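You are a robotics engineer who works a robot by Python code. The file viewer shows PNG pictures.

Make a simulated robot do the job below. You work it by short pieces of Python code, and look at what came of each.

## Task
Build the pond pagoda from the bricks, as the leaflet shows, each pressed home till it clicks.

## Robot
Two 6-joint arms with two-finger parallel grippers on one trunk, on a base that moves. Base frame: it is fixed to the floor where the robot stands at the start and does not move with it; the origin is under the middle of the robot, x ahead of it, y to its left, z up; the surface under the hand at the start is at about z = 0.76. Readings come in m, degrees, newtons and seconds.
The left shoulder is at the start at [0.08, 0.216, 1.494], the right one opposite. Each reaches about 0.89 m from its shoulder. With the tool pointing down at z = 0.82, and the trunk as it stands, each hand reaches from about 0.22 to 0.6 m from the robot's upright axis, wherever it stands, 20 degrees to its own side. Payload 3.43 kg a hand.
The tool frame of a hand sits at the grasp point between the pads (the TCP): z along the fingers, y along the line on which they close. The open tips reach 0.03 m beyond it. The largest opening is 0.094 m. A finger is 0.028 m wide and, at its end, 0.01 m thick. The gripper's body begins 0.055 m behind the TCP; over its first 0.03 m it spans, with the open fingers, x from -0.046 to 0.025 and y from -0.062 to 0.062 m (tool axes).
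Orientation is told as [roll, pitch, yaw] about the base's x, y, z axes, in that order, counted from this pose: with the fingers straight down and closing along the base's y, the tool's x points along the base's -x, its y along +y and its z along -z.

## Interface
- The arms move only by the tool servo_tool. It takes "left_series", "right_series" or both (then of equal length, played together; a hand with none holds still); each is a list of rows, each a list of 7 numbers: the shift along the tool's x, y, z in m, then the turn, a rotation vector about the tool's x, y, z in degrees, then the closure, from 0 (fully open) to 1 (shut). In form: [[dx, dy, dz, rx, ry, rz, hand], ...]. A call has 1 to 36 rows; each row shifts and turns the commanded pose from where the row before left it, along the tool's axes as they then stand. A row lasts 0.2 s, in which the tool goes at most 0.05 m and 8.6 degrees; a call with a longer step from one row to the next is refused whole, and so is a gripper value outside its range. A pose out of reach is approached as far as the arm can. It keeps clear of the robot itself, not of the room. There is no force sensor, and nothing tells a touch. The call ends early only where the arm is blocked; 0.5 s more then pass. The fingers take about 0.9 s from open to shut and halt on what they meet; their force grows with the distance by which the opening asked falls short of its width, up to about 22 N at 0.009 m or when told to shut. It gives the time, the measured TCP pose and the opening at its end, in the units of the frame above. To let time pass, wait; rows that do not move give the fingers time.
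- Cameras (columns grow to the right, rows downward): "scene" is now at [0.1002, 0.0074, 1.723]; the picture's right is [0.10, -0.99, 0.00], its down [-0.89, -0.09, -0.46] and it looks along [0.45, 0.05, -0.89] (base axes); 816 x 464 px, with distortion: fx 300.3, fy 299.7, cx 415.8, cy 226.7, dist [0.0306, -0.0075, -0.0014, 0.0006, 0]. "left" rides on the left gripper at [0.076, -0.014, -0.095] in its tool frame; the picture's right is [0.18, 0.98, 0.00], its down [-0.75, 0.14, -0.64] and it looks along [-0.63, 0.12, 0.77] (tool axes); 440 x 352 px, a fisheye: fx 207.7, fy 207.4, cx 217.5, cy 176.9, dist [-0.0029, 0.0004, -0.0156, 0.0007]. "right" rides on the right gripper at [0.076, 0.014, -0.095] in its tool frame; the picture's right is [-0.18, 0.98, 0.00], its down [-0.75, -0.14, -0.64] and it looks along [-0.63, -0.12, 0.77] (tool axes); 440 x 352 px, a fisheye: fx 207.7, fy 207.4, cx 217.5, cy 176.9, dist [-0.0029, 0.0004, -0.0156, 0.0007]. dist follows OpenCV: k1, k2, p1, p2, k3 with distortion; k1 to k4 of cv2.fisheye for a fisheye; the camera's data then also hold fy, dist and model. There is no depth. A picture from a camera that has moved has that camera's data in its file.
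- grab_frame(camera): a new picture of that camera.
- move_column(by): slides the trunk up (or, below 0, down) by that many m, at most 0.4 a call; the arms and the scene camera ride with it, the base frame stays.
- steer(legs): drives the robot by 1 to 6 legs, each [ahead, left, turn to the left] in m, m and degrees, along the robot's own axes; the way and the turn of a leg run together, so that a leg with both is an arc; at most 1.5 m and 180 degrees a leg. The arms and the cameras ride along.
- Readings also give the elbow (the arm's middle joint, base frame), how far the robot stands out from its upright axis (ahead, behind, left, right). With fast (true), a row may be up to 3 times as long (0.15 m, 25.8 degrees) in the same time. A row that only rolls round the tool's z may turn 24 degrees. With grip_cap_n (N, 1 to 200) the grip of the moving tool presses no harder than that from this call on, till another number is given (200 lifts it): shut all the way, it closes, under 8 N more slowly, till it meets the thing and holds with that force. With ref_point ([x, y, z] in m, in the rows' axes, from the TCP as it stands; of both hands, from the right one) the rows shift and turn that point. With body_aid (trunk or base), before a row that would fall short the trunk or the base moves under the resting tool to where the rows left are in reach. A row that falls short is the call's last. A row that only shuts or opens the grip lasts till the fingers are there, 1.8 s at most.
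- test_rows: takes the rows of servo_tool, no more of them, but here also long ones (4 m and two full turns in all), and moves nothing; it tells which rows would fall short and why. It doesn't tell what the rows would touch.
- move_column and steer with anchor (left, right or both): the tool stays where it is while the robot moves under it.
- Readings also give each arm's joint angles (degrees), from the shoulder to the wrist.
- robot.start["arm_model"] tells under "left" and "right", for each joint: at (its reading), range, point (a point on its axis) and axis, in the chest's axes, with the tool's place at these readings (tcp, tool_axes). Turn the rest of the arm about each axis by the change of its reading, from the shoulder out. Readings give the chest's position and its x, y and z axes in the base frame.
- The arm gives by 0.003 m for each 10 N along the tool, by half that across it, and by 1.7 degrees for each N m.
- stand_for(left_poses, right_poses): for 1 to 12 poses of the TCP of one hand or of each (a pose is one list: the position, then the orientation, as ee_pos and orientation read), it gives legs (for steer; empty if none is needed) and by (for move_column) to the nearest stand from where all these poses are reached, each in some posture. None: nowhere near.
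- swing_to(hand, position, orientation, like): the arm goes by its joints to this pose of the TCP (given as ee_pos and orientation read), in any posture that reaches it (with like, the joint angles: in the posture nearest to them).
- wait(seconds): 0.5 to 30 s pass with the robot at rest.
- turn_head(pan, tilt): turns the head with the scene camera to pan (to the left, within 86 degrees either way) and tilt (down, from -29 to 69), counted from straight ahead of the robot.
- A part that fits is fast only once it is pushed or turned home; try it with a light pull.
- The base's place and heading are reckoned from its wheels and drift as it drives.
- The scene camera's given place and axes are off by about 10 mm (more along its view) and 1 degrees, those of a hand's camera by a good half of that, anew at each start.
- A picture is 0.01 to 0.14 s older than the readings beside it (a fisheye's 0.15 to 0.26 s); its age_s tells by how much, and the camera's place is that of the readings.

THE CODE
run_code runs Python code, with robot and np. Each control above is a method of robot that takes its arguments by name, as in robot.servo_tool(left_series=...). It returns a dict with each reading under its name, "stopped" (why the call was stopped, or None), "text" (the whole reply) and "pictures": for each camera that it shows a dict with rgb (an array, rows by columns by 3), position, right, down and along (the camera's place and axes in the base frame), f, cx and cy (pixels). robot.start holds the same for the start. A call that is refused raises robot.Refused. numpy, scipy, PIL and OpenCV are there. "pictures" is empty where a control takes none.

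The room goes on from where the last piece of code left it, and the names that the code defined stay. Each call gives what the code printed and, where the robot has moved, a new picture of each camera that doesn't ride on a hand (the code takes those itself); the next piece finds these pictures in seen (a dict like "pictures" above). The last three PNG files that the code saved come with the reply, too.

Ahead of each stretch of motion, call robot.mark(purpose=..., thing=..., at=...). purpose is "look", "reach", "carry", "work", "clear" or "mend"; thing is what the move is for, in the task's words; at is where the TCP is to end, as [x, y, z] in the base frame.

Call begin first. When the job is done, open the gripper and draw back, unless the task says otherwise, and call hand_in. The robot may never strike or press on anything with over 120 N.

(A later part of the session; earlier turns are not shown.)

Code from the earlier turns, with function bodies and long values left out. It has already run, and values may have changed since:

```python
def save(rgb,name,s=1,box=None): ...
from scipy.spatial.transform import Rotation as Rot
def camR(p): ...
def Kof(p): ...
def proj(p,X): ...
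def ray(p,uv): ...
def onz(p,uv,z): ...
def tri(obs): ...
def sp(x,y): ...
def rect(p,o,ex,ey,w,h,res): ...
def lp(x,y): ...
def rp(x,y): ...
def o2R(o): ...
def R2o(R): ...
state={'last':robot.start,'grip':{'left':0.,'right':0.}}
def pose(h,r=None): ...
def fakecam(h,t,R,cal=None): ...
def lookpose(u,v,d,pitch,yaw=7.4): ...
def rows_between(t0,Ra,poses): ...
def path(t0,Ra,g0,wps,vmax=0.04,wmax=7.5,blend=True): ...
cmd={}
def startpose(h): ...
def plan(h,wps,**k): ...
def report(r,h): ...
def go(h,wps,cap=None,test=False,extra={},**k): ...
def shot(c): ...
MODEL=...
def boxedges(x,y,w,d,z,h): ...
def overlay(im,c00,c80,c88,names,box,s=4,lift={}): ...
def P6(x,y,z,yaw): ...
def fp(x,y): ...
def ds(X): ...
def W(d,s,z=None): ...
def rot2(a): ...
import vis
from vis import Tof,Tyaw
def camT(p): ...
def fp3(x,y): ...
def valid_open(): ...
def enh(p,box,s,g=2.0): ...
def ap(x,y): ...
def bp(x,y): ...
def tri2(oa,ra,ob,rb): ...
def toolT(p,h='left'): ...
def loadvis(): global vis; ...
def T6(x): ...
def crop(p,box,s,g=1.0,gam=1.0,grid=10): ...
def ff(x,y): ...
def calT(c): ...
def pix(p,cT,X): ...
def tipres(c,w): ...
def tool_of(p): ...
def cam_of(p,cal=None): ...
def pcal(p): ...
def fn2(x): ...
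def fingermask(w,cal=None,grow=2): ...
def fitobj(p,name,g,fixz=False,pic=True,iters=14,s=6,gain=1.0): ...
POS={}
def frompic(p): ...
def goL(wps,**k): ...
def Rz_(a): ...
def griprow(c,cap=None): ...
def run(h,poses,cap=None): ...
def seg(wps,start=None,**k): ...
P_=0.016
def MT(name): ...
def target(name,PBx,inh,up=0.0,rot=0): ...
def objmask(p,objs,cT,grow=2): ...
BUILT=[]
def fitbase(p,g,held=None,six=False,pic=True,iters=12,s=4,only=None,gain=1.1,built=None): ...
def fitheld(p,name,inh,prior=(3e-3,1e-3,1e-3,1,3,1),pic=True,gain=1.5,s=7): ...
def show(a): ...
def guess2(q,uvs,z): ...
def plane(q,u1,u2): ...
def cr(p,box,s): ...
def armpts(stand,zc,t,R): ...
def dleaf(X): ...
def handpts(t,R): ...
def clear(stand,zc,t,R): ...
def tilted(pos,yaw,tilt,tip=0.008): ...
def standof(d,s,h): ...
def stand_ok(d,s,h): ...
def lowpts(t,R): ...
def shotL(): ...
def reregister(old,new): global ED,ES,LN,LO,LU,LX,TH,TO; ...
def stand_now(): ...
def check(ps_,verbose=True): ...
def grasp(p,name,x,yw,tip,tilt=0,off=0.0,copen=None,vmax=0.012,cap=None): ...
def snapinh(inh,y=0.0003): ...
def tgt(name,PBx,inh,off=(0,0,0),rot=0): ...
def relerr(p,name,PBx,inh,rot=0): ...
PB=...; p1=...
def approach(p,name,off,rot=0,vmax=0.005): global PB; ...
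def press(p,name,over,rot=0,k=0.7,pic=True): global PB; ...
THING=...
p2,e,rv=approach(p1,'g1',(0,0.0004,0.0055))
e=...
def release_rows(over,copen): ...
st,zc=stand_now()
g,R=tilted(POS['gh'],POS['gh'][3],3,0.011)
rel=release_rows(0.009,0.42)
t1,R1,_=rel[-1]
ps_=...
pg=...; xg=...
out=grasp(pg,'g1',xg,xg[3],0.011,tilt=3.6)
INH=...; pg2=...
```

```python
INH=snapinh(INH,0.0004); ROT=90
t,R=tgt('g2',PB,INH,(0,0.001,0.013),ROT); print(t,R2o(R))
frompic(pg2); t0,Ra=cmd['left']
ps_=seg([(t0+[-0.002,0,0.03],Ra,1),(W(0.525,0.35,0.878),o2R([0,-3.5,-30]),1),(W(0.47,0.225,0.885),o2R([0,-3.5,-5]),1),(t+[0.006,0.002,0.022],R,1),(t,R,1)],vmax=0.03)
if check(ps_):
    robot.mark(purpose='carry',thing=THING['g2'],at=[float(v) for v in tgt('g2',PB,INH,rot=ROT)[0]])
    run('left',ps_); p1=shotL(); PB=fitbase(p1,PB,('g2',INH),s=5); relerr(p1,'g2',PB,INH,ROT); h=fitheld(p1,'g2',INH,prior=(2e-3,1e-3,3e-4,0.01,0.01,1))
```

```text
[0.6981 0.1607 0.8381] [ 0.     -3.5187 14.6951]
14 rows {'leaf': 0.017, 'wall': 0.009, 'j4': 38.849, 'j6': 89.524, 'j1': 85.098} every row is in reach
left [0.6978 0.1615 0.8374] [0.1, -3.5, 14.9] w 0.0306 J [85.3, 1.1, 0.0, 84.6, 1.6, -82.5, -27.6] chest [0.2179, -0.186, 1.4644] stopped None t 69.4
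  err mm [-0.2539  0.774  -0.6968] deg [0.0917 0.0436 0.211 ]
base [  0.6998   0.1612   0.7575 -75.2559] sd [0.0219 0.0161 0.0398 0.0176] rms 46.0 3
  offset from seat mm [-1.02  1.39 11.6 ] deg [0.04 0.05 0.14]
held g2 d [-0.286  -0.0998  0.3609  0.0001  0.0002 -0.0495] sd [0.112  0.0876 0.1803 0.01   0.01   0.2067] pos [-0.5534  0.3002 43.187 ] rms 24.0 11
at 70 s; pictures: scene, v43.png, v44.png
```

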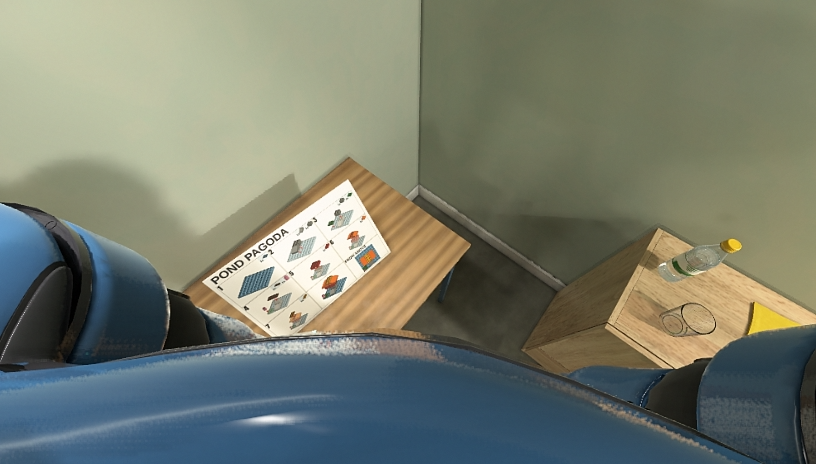

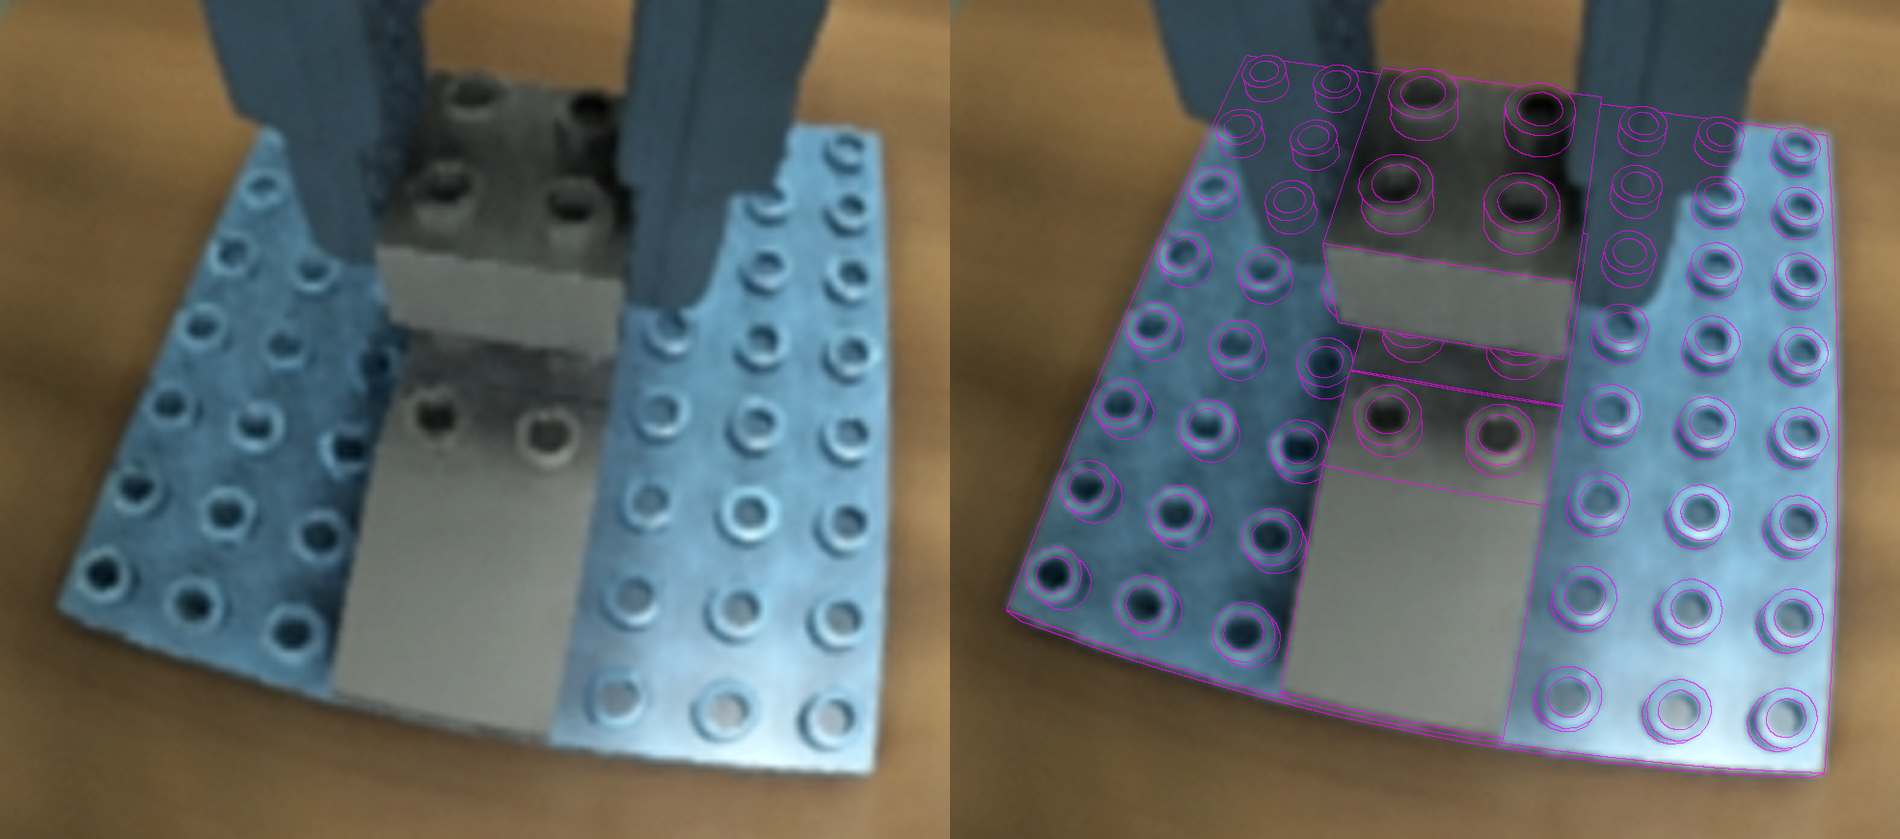

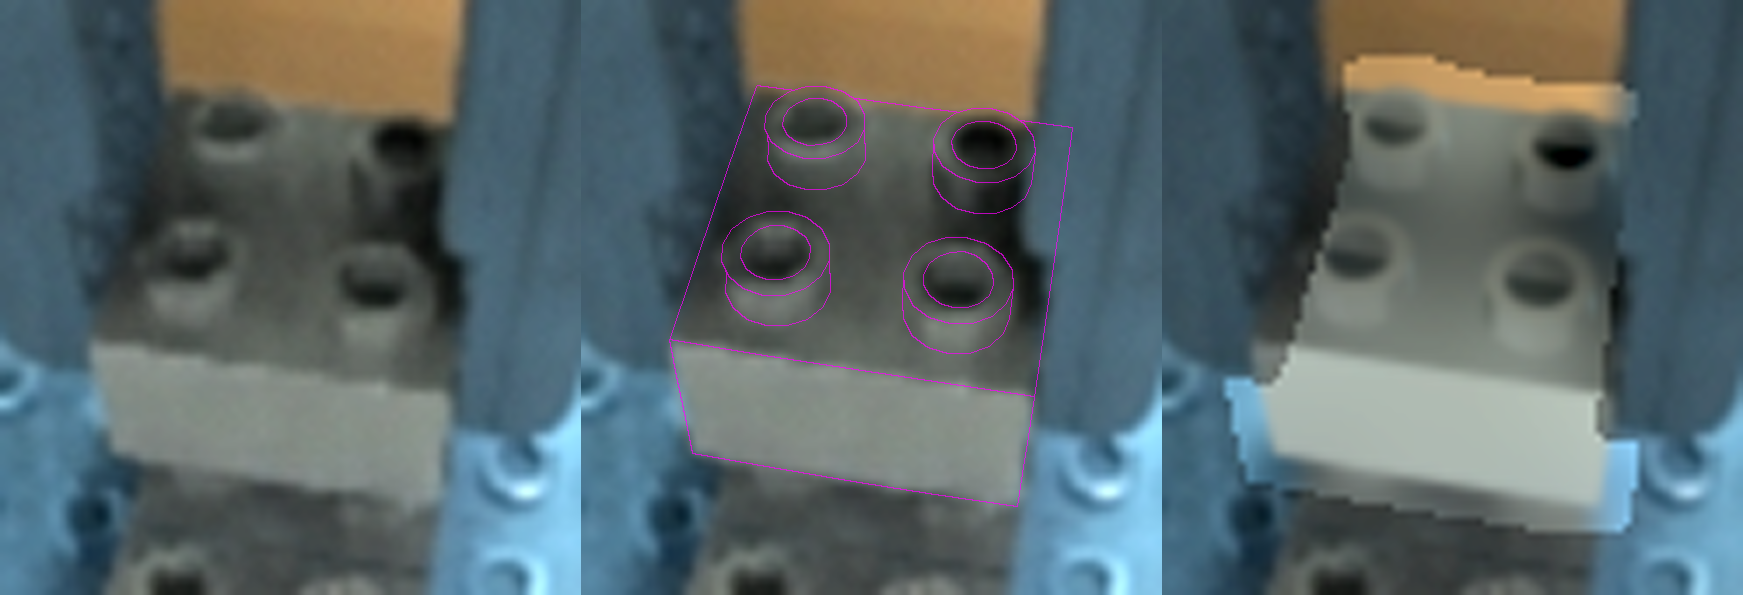

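```python
p2,e,rv=approach(p1,'g2',(0,0.0001,0.0055),ROT)
if np.abs(e[:2]).max()<0.0009:
    p3,e,rv=press(p2,'g2',0.009,ROT); h=fitheld(p3,'g2',INH,prior=(1e-3,1e-3,1e-3,0.01,2,1),pic=False)
```

```text
left [0.6981 0.1615 0.8325] [0.1, -3.5, 14.9] w 0.0306 J [85.2, 1.0, 0.0, 83.7, 1.6, -81.5, -27.7] chest [0.2177, -0.1859, 1.4644] stopped None t 70.6
  err mm [0.9182 1.349  1.2061] deg [0.0917 0.0436 0.162 ]
base [  0.6996   0.1609   0.7567 -75.2662] sd [0.0215 0.0153 0.0378 0.0162] rms 44.9 5
  offset from seat mm [0.46 0.05 6.11] deg [0.   0.08 0.16]
left [0.6955 0.1613 0.8269] [0.4, -3.9, 15.0] w 0.0312 J [85.2, 1.2, 0.0, 82.2, 1.5, -79.9, -27.6] chest [0.2148, -0.1877, 1.4642] stopped None t 72.6
  err mm [-1.5049  1.7072 10.9149] deg [ 0.4064 -0.2841  0.1352]
base [  0.7001   0.1621   0.7555 -75.2344] sd [0.0195 0.015  0.0363 0.016 ] rms 43.3 5
  offset from seat mm [-0.13 -0.41  3.08] deg [0.37 0.4  0.22]
held g2 d [-0.5304  0.1251  0.2686  0.      0.3797 -0.6134] sd [0.1185 0.0737 0.1436 0.01   0.2173 0.1801] pos [-0.7977  0.5251 43.0946] rms 27.6 11
at 73 s; pictures: scene, v45.png
```

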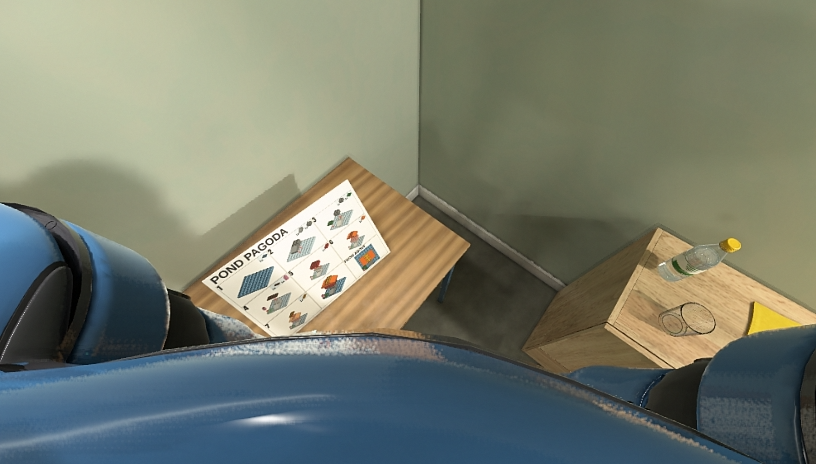

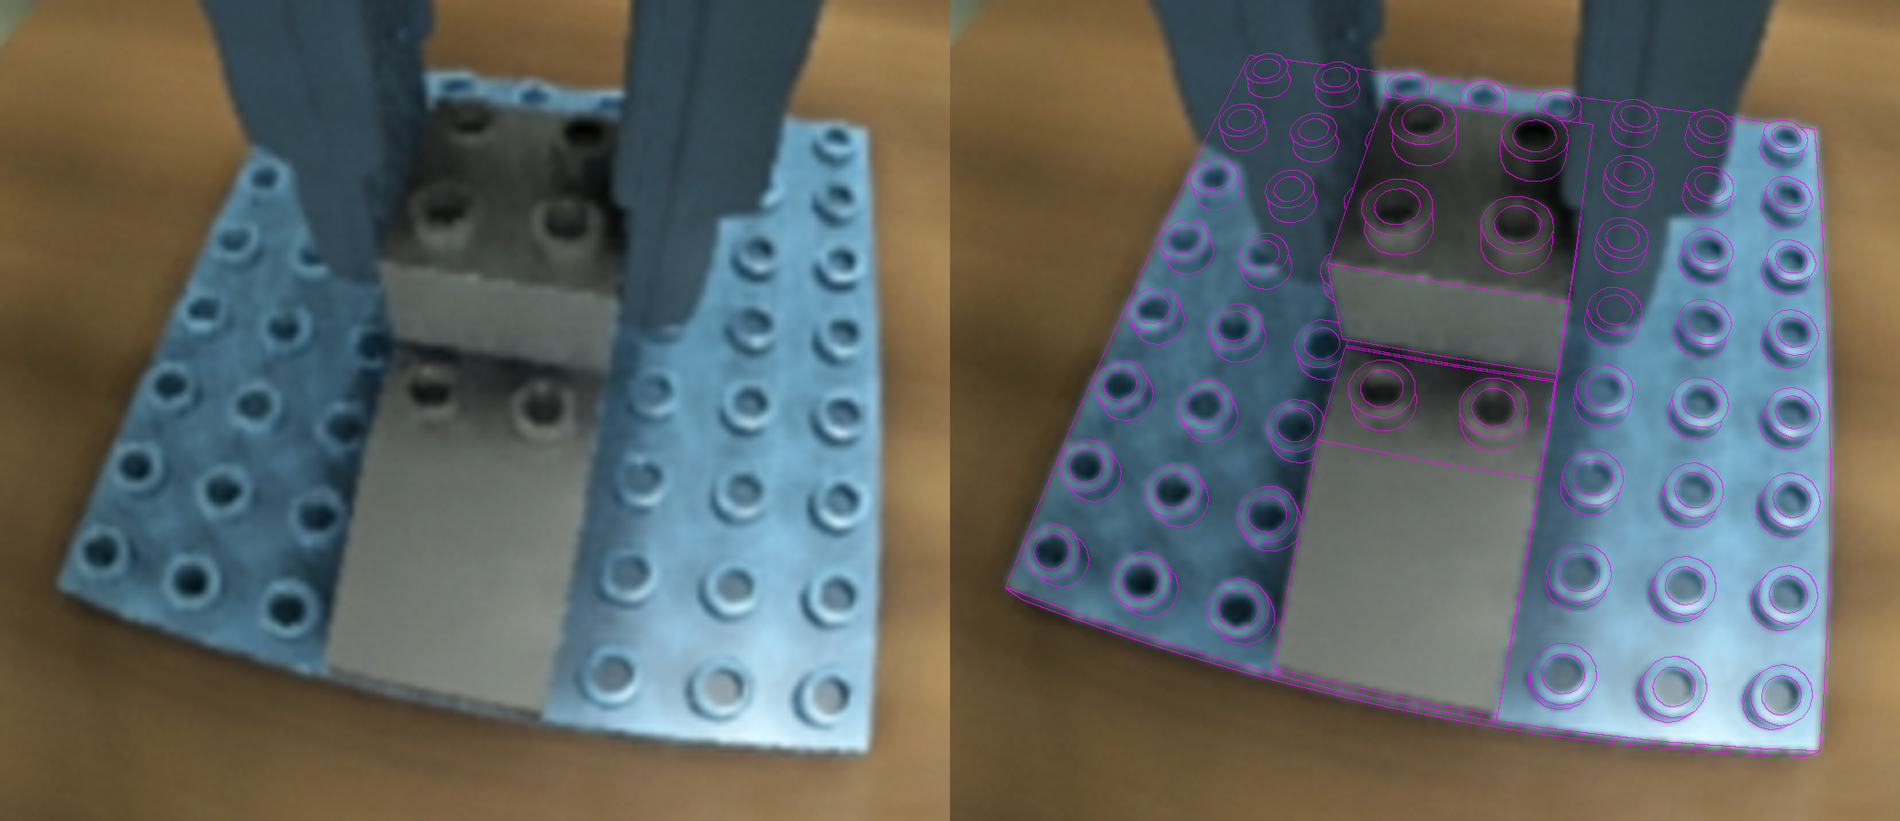

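```python
p4=shotL(); report(state['last'],'left'); PB=fitbase(p4,PB,('g2',INH),pic=False); relerr(p4,'g2',PB,INH,ROT); h=fitheld(p4,'g2',INH,prior=(1e-3,1e-3,1e-3,0.01,2,1),pic=False)
show(np.hstack([crop(p,(170,145,270,250),6,1.6,0.8) for p in (p2,p3,p4)]))
```

```text
left [0.6956 0.1613 0.8268] [0.3, -3.9, 14.9] w 0.0305 J [85.2, 1.3, 0.0, 82.2, 1.5, -79.9, -27.7] chest [0.2149, -0.1877, 1.4642] stopped None t 73.1
base [  0.7      0.162    0.7574 -75.2902] sd [0.0198 0.0145 0.0337 0.0152] rms 43.3 4
  offset from seat mm [-0.15 -0.15  1.18] deg [0.36 0.34 0.22]
held g2 d [-0.6323  0.2175 -1.3085  0.0001  0.3842 -0.1684] sd [0.1175 0.0737 0.1531 0.01   0.2214 0.194 ] pos [-0.8997  0.6175 41.5176] rms 29.6 11
at 73 s; pictures: scene, v46.png
```

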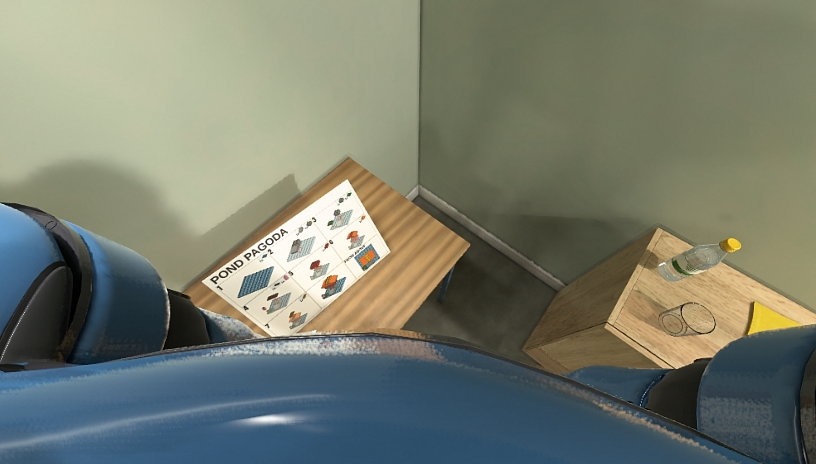

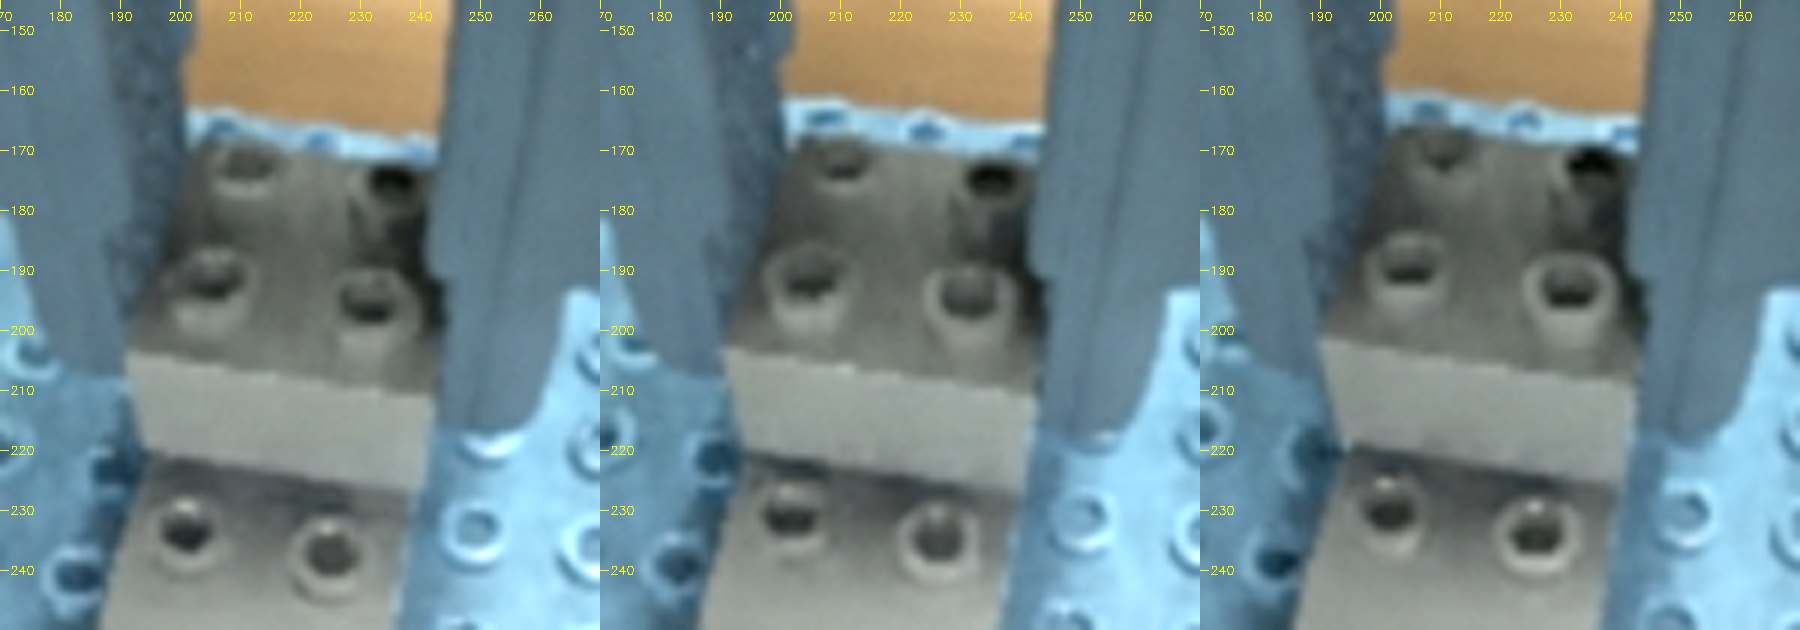

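```python
def topT(name,PBx,dx=0.0,dy=0.0):
    """TCP position with the fingertips on the studs of the seated brick"""
    x,y,w,d,z,h=MODEL[name]; v=Tyaw(*PBx)@np.array([(x+w/2-4)*P_+dx,(y+d/2-4)*P_+dy,0.0064+(z+h)*P_+vis.G['SH']+0.03,1]); return v[:3]
def measure_top(p,name,pic=True,built=None):
    """fit the plate, then the brick's offset from its seat"""
    global PB
    built=[b for b in BUILT if b!=name]
    cT=cam_of(p); V=fingermask(p['read']['left_gripper_width'])
    V2=V*(1-objmask(p,[(name,Tyaw(*PB)@Tof([0,0,z])@MT(name)) for z in (0,0.003)],cT))
    fn=lambda x:([('base',Tyaw(*x))]+[(n,Tyaw(*x)@MT(n)) for n in built],cT)
    f=vis.fit(p,fn,PB,[2e-4,2e-4,4e-4,0.2],valid=V2,iters=14,sig=0.7); PB=f['x']; print('base',PB,f['it'])
    return PB
t0,R=cmd['left']; t1=t0+[0,0,0.0115]; yawp=PB[3]+90; Rv=Rz_(yawp)
frompic(p4); d=cmd['left'][0]-t0; tm,_=cmd['left']; cmd['left']=(t0,R)
top=topT('g2',PB); print(top,t1)
robot.mark(purpose='work',thing=THING['g2'],at=[float(v) for v in top])
h_=top+[0,0,0.009]
run('left',[(t0+[0,0,0.006],R,1),(t1,R,1),(t1,R,0.56),(t1*0.5+h_*0.5,R,0.56),(h_,Rv,0.56),(h_,Rv,0.56),(h_,Rv,0.945)])
p5=shotL(); BUILT.append('g2'); measure_top(p5,'g2'); print('tool rel. to seated top',(np.linalg.inv(Tyaw(*PB))[:3,:3]@(tool_of(p5)[:3,3]-topT('g2',PB)))*1e3,R2o(tool_of(p5)[:3,:3]))
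show(crop(p5,(130,130,320,290),7,1.4,0.9))
```

```text
[0.7    0.162  0.8366] [0.697  0.1596 0.8275]
left [0.699  0.1637 0.8453] [-0.1, 0.1, 14.5] w 0.0052 J [84.5, 2.9, 0.0, 84.1, 0.1, -87.1, -27.0] chest [0.2168, -0.1866, 1.4657] stopped None t 75.5
  err mm [-0.967   1.7316 -0.2828] deg [-0.122   0.0716 -0.2097]
base [  0.6994   0.1615   0.7566 -75.3121] 6
tool rel. to seated top [-0.723  -0.1208  9.485 ] [-0.0857  0.1333 14.5059]
at 76 s; pictures: scene, v47.png
```

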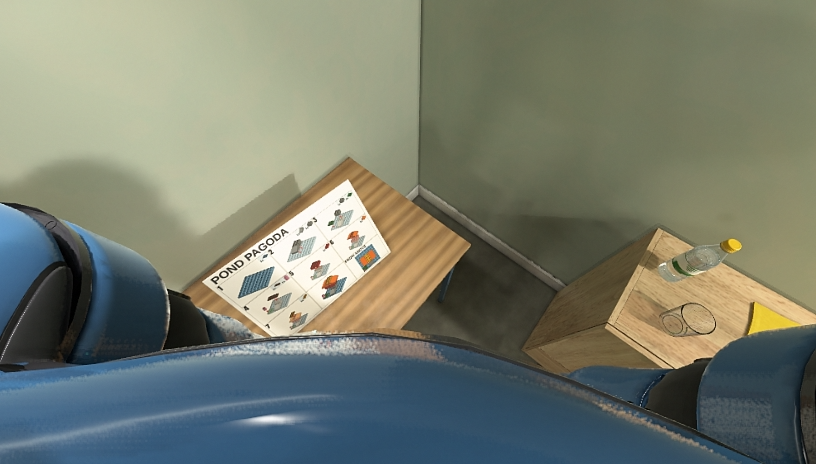

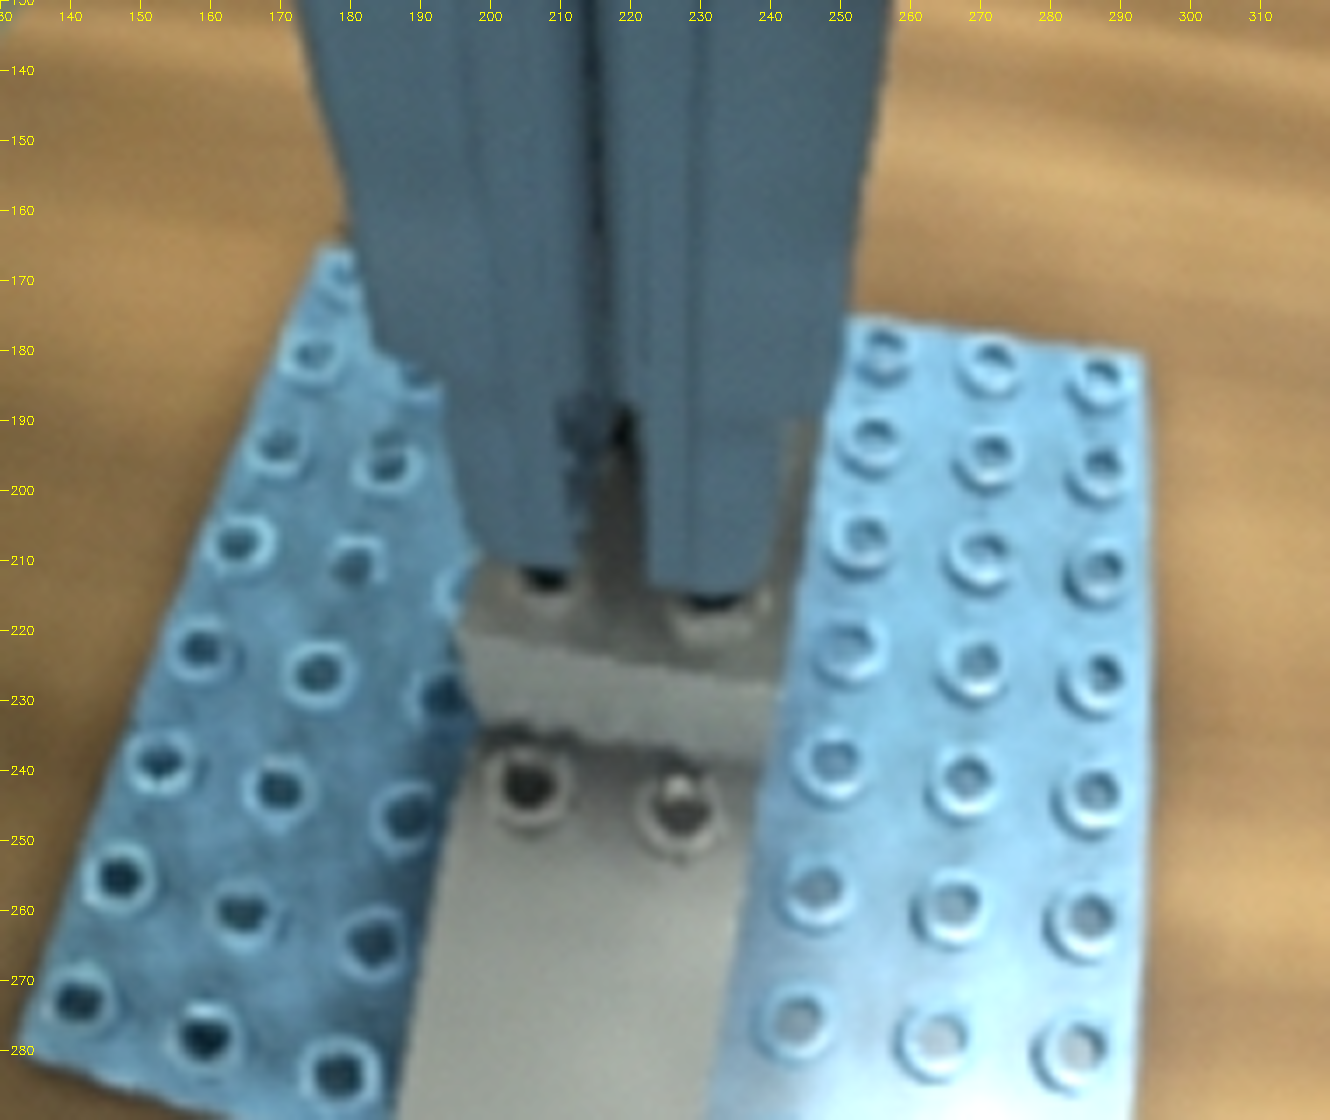

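```python
def toprel(p,name,dx=0,dy=0):
    e=(np.linalg.inv(Tyaw(*PB))[:3,:3]@(tool_of(p)[:3,3]-topT(name,PB,dx,dy)))*1e3; print('  tips rel. to seated stud tops mm',e.round(2)); return e
def toppress(p,name,over,dx=0,dy=0,yaw=None):
    frompic(p); t0,R=cmd['left']; top=topT(name,PB,dx,dy); c=state['grip']['left']
    zs=[0.005,0.002]+list(-np.linspace(0.001,over,int(np.ceil(over/0.003))+1))
    run('left',[(top+[0,0,z],R,c) for z in zs]); p2=shotL(); report(state['last'],'left'); measure_top(p2,name); return p2,toprel(p2,name,dx,dy)
p6,e=toppress(p5,'g2',0.012)
show(np.hstack([crop(p,(170,165,270,260),9,1.5,0.8) for p in (p5,p6)]))
```

```text
left [0.6994 0.1618 0.8433] [0.1, -0.3, 14.6] w 0.0052 J [84.3, 3.7, 0.0, 82.0, 0.0, -85.7, -26.9] chest [0.2111, -0.1904, 1.4647] stopped None t 77.7
  err mm [-0.0197  0.3124 19.5048] deg [ 0.2886 -0.3727  0.0944]
left [0.6995 0.1619 0.8433] [0.0, -0.2, 14.6] w 0.0052 J [84.3, 3.7, 0.0, 82.1, 0.0, -85.8, -26.9] chest [0.2115, -0.1902, 1.4645] stopped None t 78.2
base [  0.7003   0.1609   0.7572 -75.2521] 9
  tips rel. to seated stud tops mm [-0.53 -0.47  6.55]
at 78 s; pictures: scene, v48.png
```

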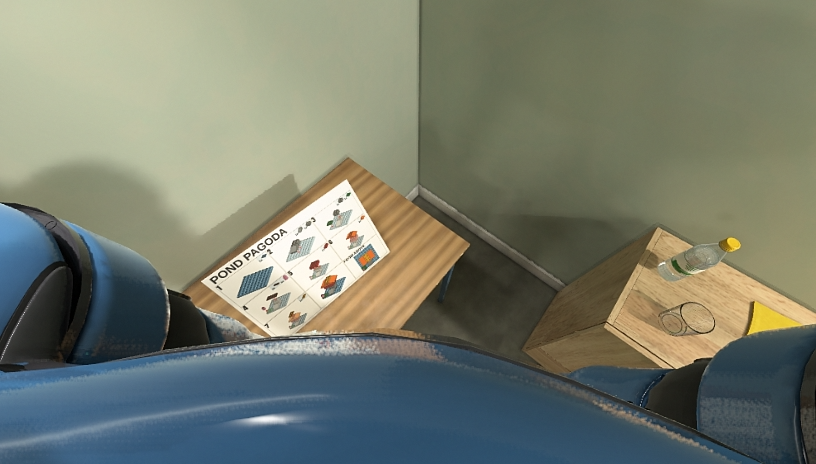

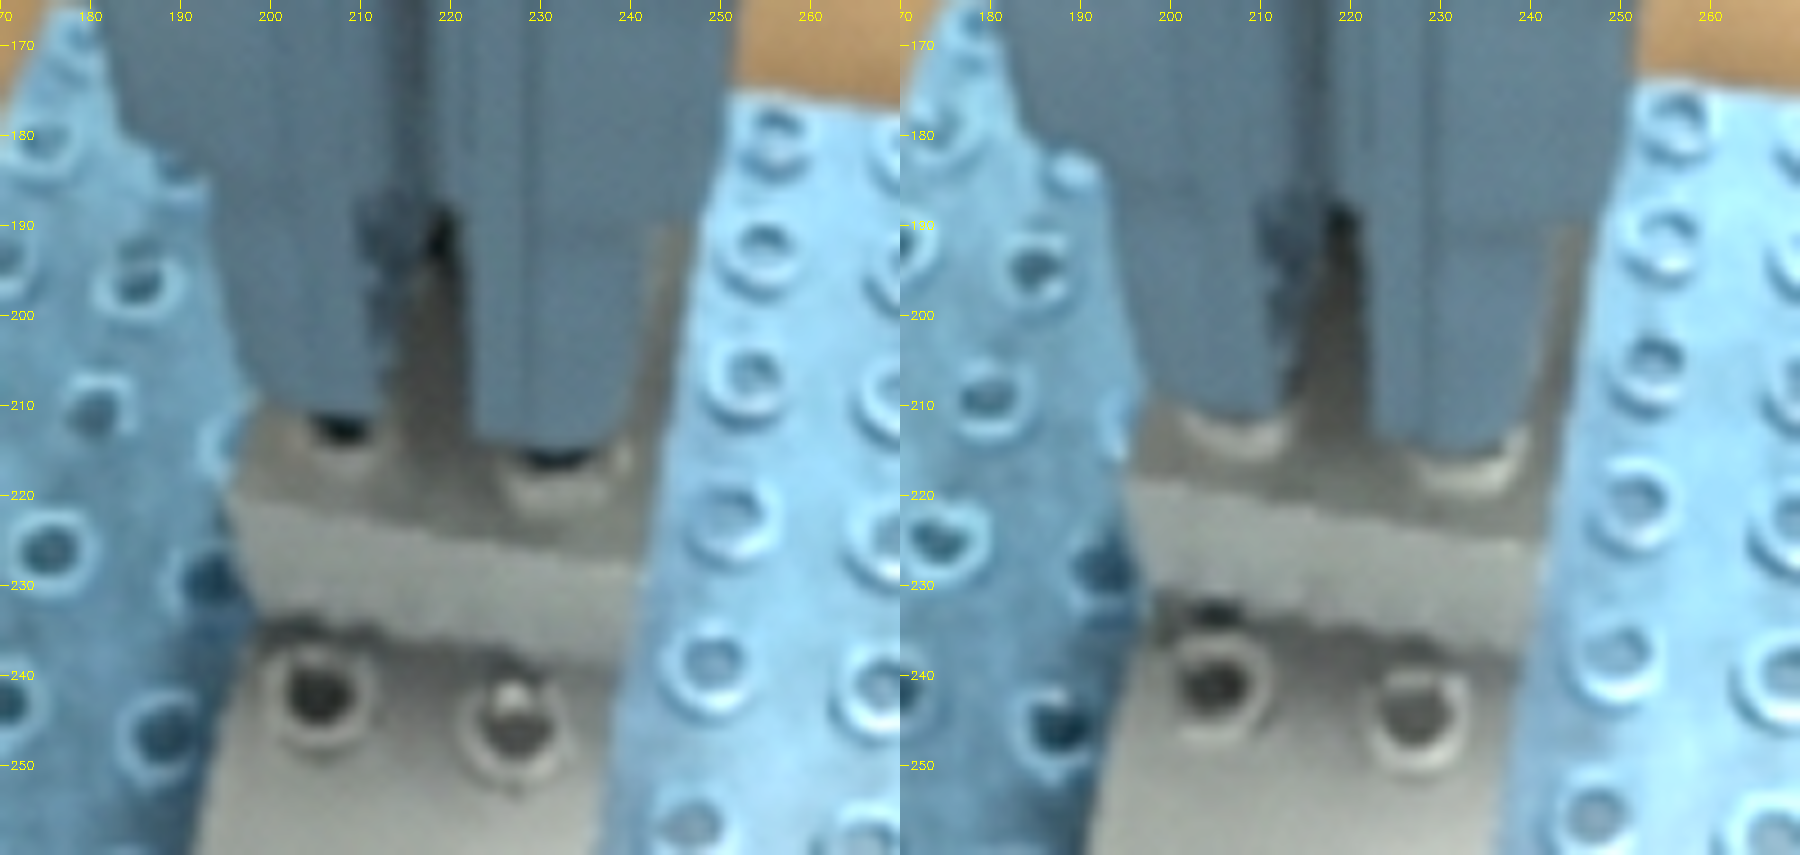

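```python
t0,R=cmd['left']
run('left',[(t0+[0,0,z],R,state['grip']['left']) for z in (0.008,0.016,0.022)])
p7=shotL(); measure_top(p7,'g2'); toprel(p7,'g2')
def fitseat(p,name,prior=(2e-3,2e-3,5e-3,0.01,0.01,2),x0=(0,0,0.002,0,0,0),pic=True,s=8,others=None):
    cT=cam_of(p); V=fingermask(p['read']['left_gripper_width'],grow=1); others=[b for b in BUILT if b!=name] if others is None else others
    def fn(x):
        M=MT(name); M=Tof(M[:3,3]+x[:3],Rot.from_rotvec(x[3:],degrees=True).as_matrix()@M[:3,:3])
        return [(name,Tyaw(*PB)@M),('base',Tyaw(*PB))]+[(n,Tyaw(*PB)@MT(n)) for n in others],cT
    f=vis.fit(p,fn,np.array(x0,float),[2e-4,2e-4,4e-4,1,1,0.5],valid=V,iters=14,sig=0.7,prior=prior,only=[0])
    print(name,'offset from seat',(f['x']*[1e3,1e3,1e3,1,1,1]).round(2),'sd',(f['sd']*[1e3,1e3,1e3,1,1,1]).round(2),f['it'])
    if pic: show(vis.draw(p,*fn(f['x']),f['roi'],s,f['syn'],1.4))
    return f['x']
fitseat(p7,'g2'); fitseat(p7,'slope',x0=np.zeros(6))
```

```text
left [0.7009 0.1618 0.8478] [-0.1, 0.0, 14.5] w 0.0052 J [84.3, 2.9, 0.0, 84.4, 0.1, -87.5, -26.8] chest [0.2164, -0.1859, 1.4649] stopped None t 79.2
  err mm [1.4803 0.3124 2.0048] deg [ 0.0196 -0.1326 -0.0059]
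base [  0.7006   0.1609   0.7565 -75.337 ] 3
  tips rel. to seated stud tops mm [-0.19  0.55 11.06]
g2 offset from seat [ 0.65 -0.05  3.12  0.    0.   -0.86] sd [0.05 0.22 0.47 0.01 0.01 0.24] 13
slope offset from seat [-0.23  0.35 -1.21 -0.    0.    0.1 ] sd [0.04 0.08 0.28 0.01 0.01 0.13] 13
at 80 s; pictures: scene, v49.png, v50.png
```

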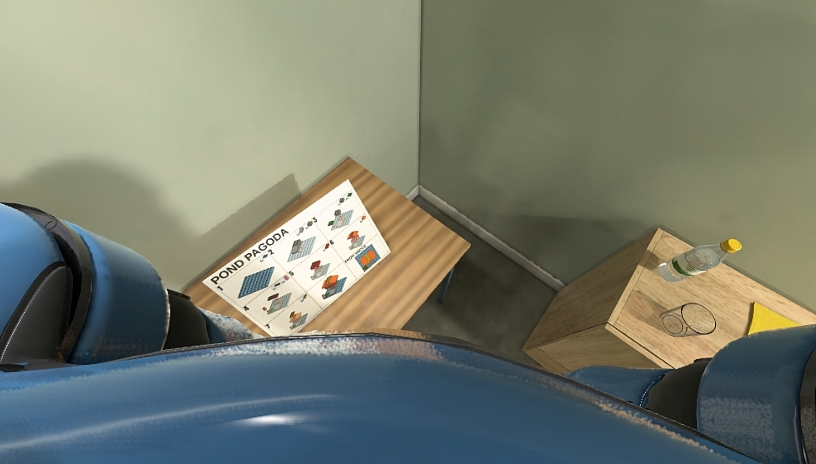

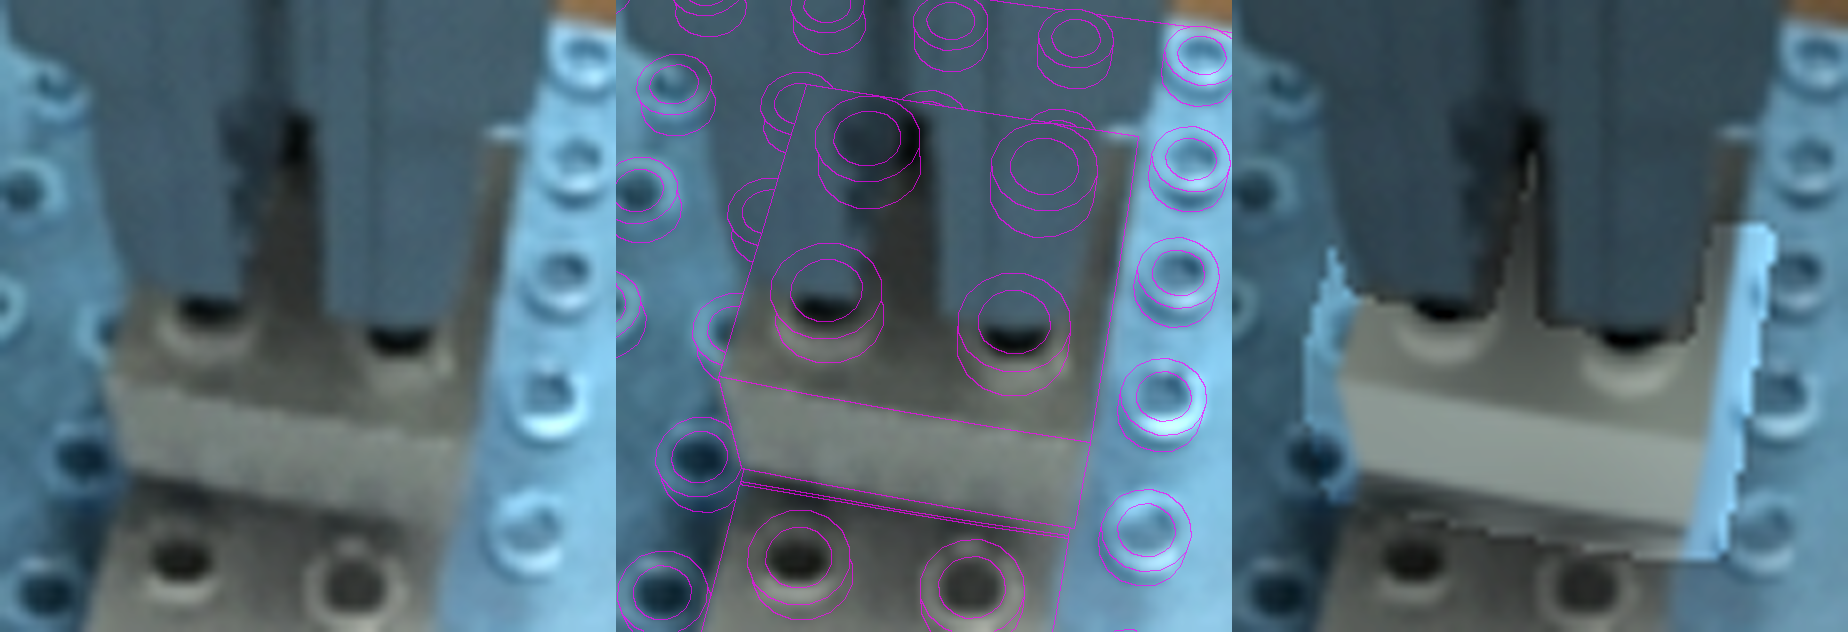

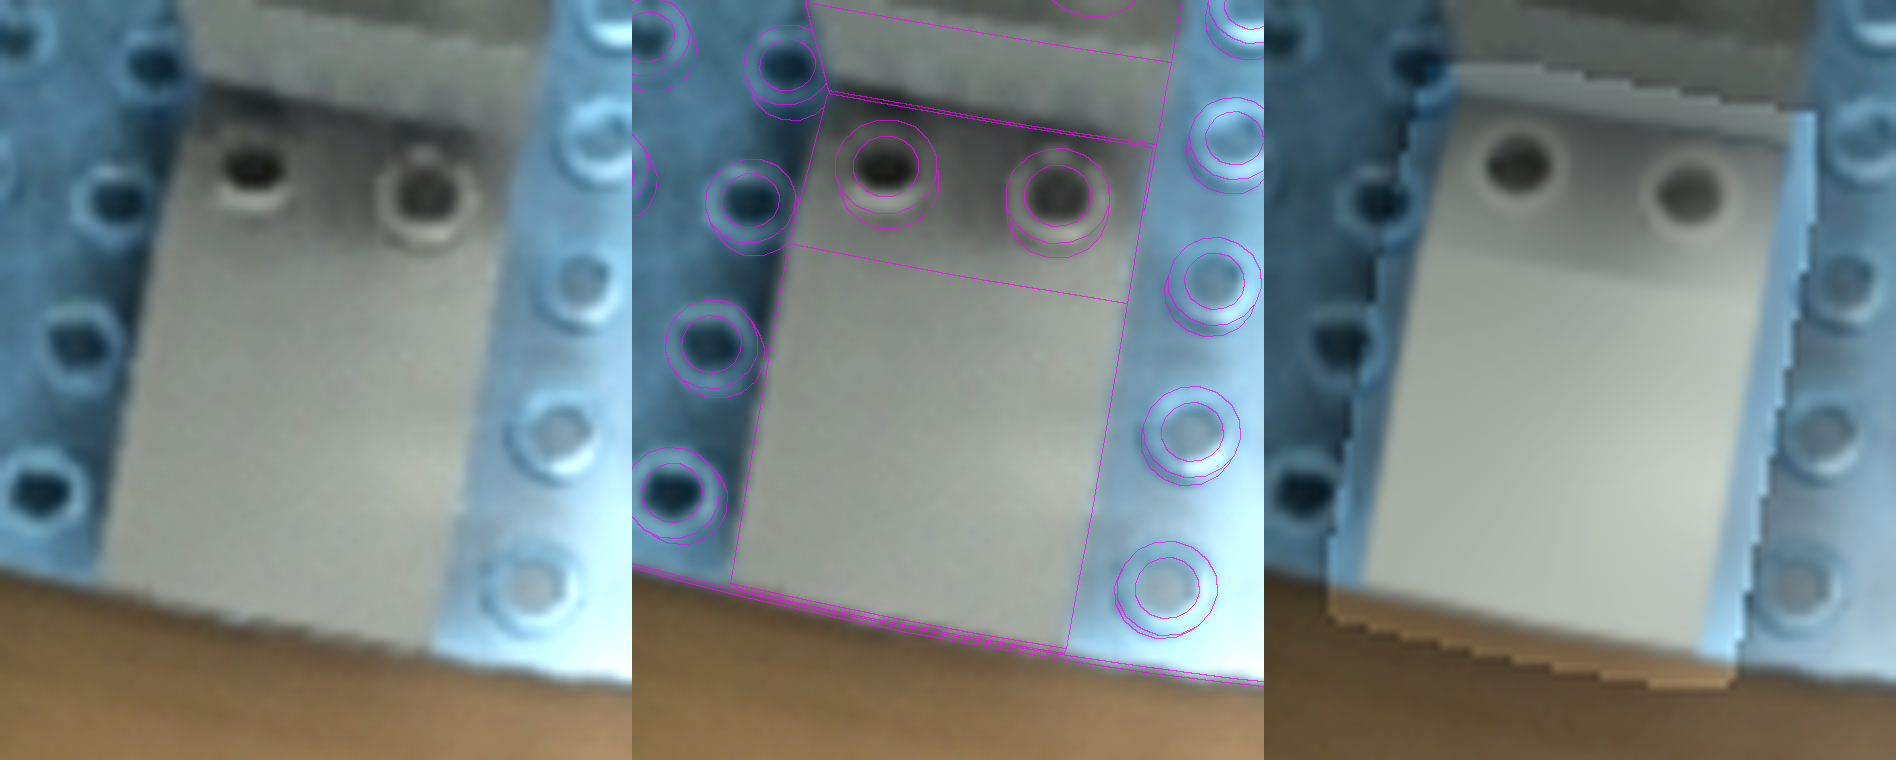

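```python
for nm,p in (('p5',p5),('p6',p6),('p7',p7)):
    print(nm); measure_top(p,'g2'); toprel(p,'g2'); fitseat(p,'g2',x0=(0.0003,0,0.003,0,0,0),pic=(nm=='p6')); fitseat(p,'g2',x0=(0.0003,0,0.003,0,0,0),prior=(2e-3,2e-3,5e-3,3,3,2),pic=False); fitseat(p,'slope',x0=np.zeros(6),prior=(2e-3,2e-3,1e-5,0.01,0.01,2),pic=False)
for nm,p in (('p3',p3),('p4',p4)):
    print(nm); measure_top(p,'g2'); fitseat(p,'g2',x0=(0.0003,0,0.003,0,0,0),pic=(nm=='p4'))
```

```text
p5
base [  0.6994   0.1615   0.7566 -75.2888] 9
  tips rel. to seated stud tops mm [-0.72 -0.09  9.47]
g2 offset from seat [ 0.19  0.28  1.63  0.    0.   -0.9 ] sd [0.05 0.28 0.58 0.01 0.01 0.29] 13
g2 offset from seat [ 0.04  0.74  1.79  1.2   0.59 -0.87] sd [0.14 0.27 0.52 0.53 0.44 0.31] 13
slope offset from seat [-0.19  0.05 -0.   -0.   -0.   -0.19] sd [0.03 0.05 0.01 0.01 0.01 0.1 ] 10
p6
base [  0.7003   0.1609   0.7572 -75.2517] 11
  tips rel. to seated stud tops mm [-0.53 -0.47  6.56]
g2 offset from seat [ 0.19  0.21  1.51 -0.    0.   -1.04] sd [0.05 0.23 0.46 0.01 0.01 0.24] 13
g2 offset from seat [-0.16  0.1   1.47 -0.27  1.   -0.35] sd [0.14 0.24 0.51 0.33 0.46 0.32] 13
slope offset from seat [-0.12 -0.02 -0.    0.    0.    0.14] sd [0.03 0.05 0.01 0.01 0.01 0.09] 12
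p7
base [  0.7006   0.1609   0.7565 -75.3316] 5
  tips rel. to seated stud tops mm [-0.19  0.54 11.06]
g2 offset from seat [ 0.59  0.58  1.77  0.    0.   -0.85] sd [0.05 0.21 0.43 0.01 0.01 0.23] 13
g2 offset from seat [ 0.59  0.5   2.61  0.78 -0.08 -0.67] sd [0.09 0.19 0.46 0.45 0.34 0.26] 13
slope offset from seat [-0.2   0.35 -0.   -0.    0.   -0.03] sd [0.03 0.05 0.01 0.01 0.01 0.15] 13
p3
base [  0.7001   0.1621   0.7555 -75.2408] 4
g2 offset from seat [-0.38  0.95  1.76  0.    0.    0.41] sd [0.09 0.18 0.22 0.01 0.01 0.19] 13
p4
base [  0.7      0.162    0.7574 -75.2971] 5
g2 offset from seat [-0.32  0.78  2.02 -0.   -0.   -0.16] sd [0.08 0.14 0.17 0.01 0.01 0.18] 13
at 80 s; pictures: v51.png, v52.png
```

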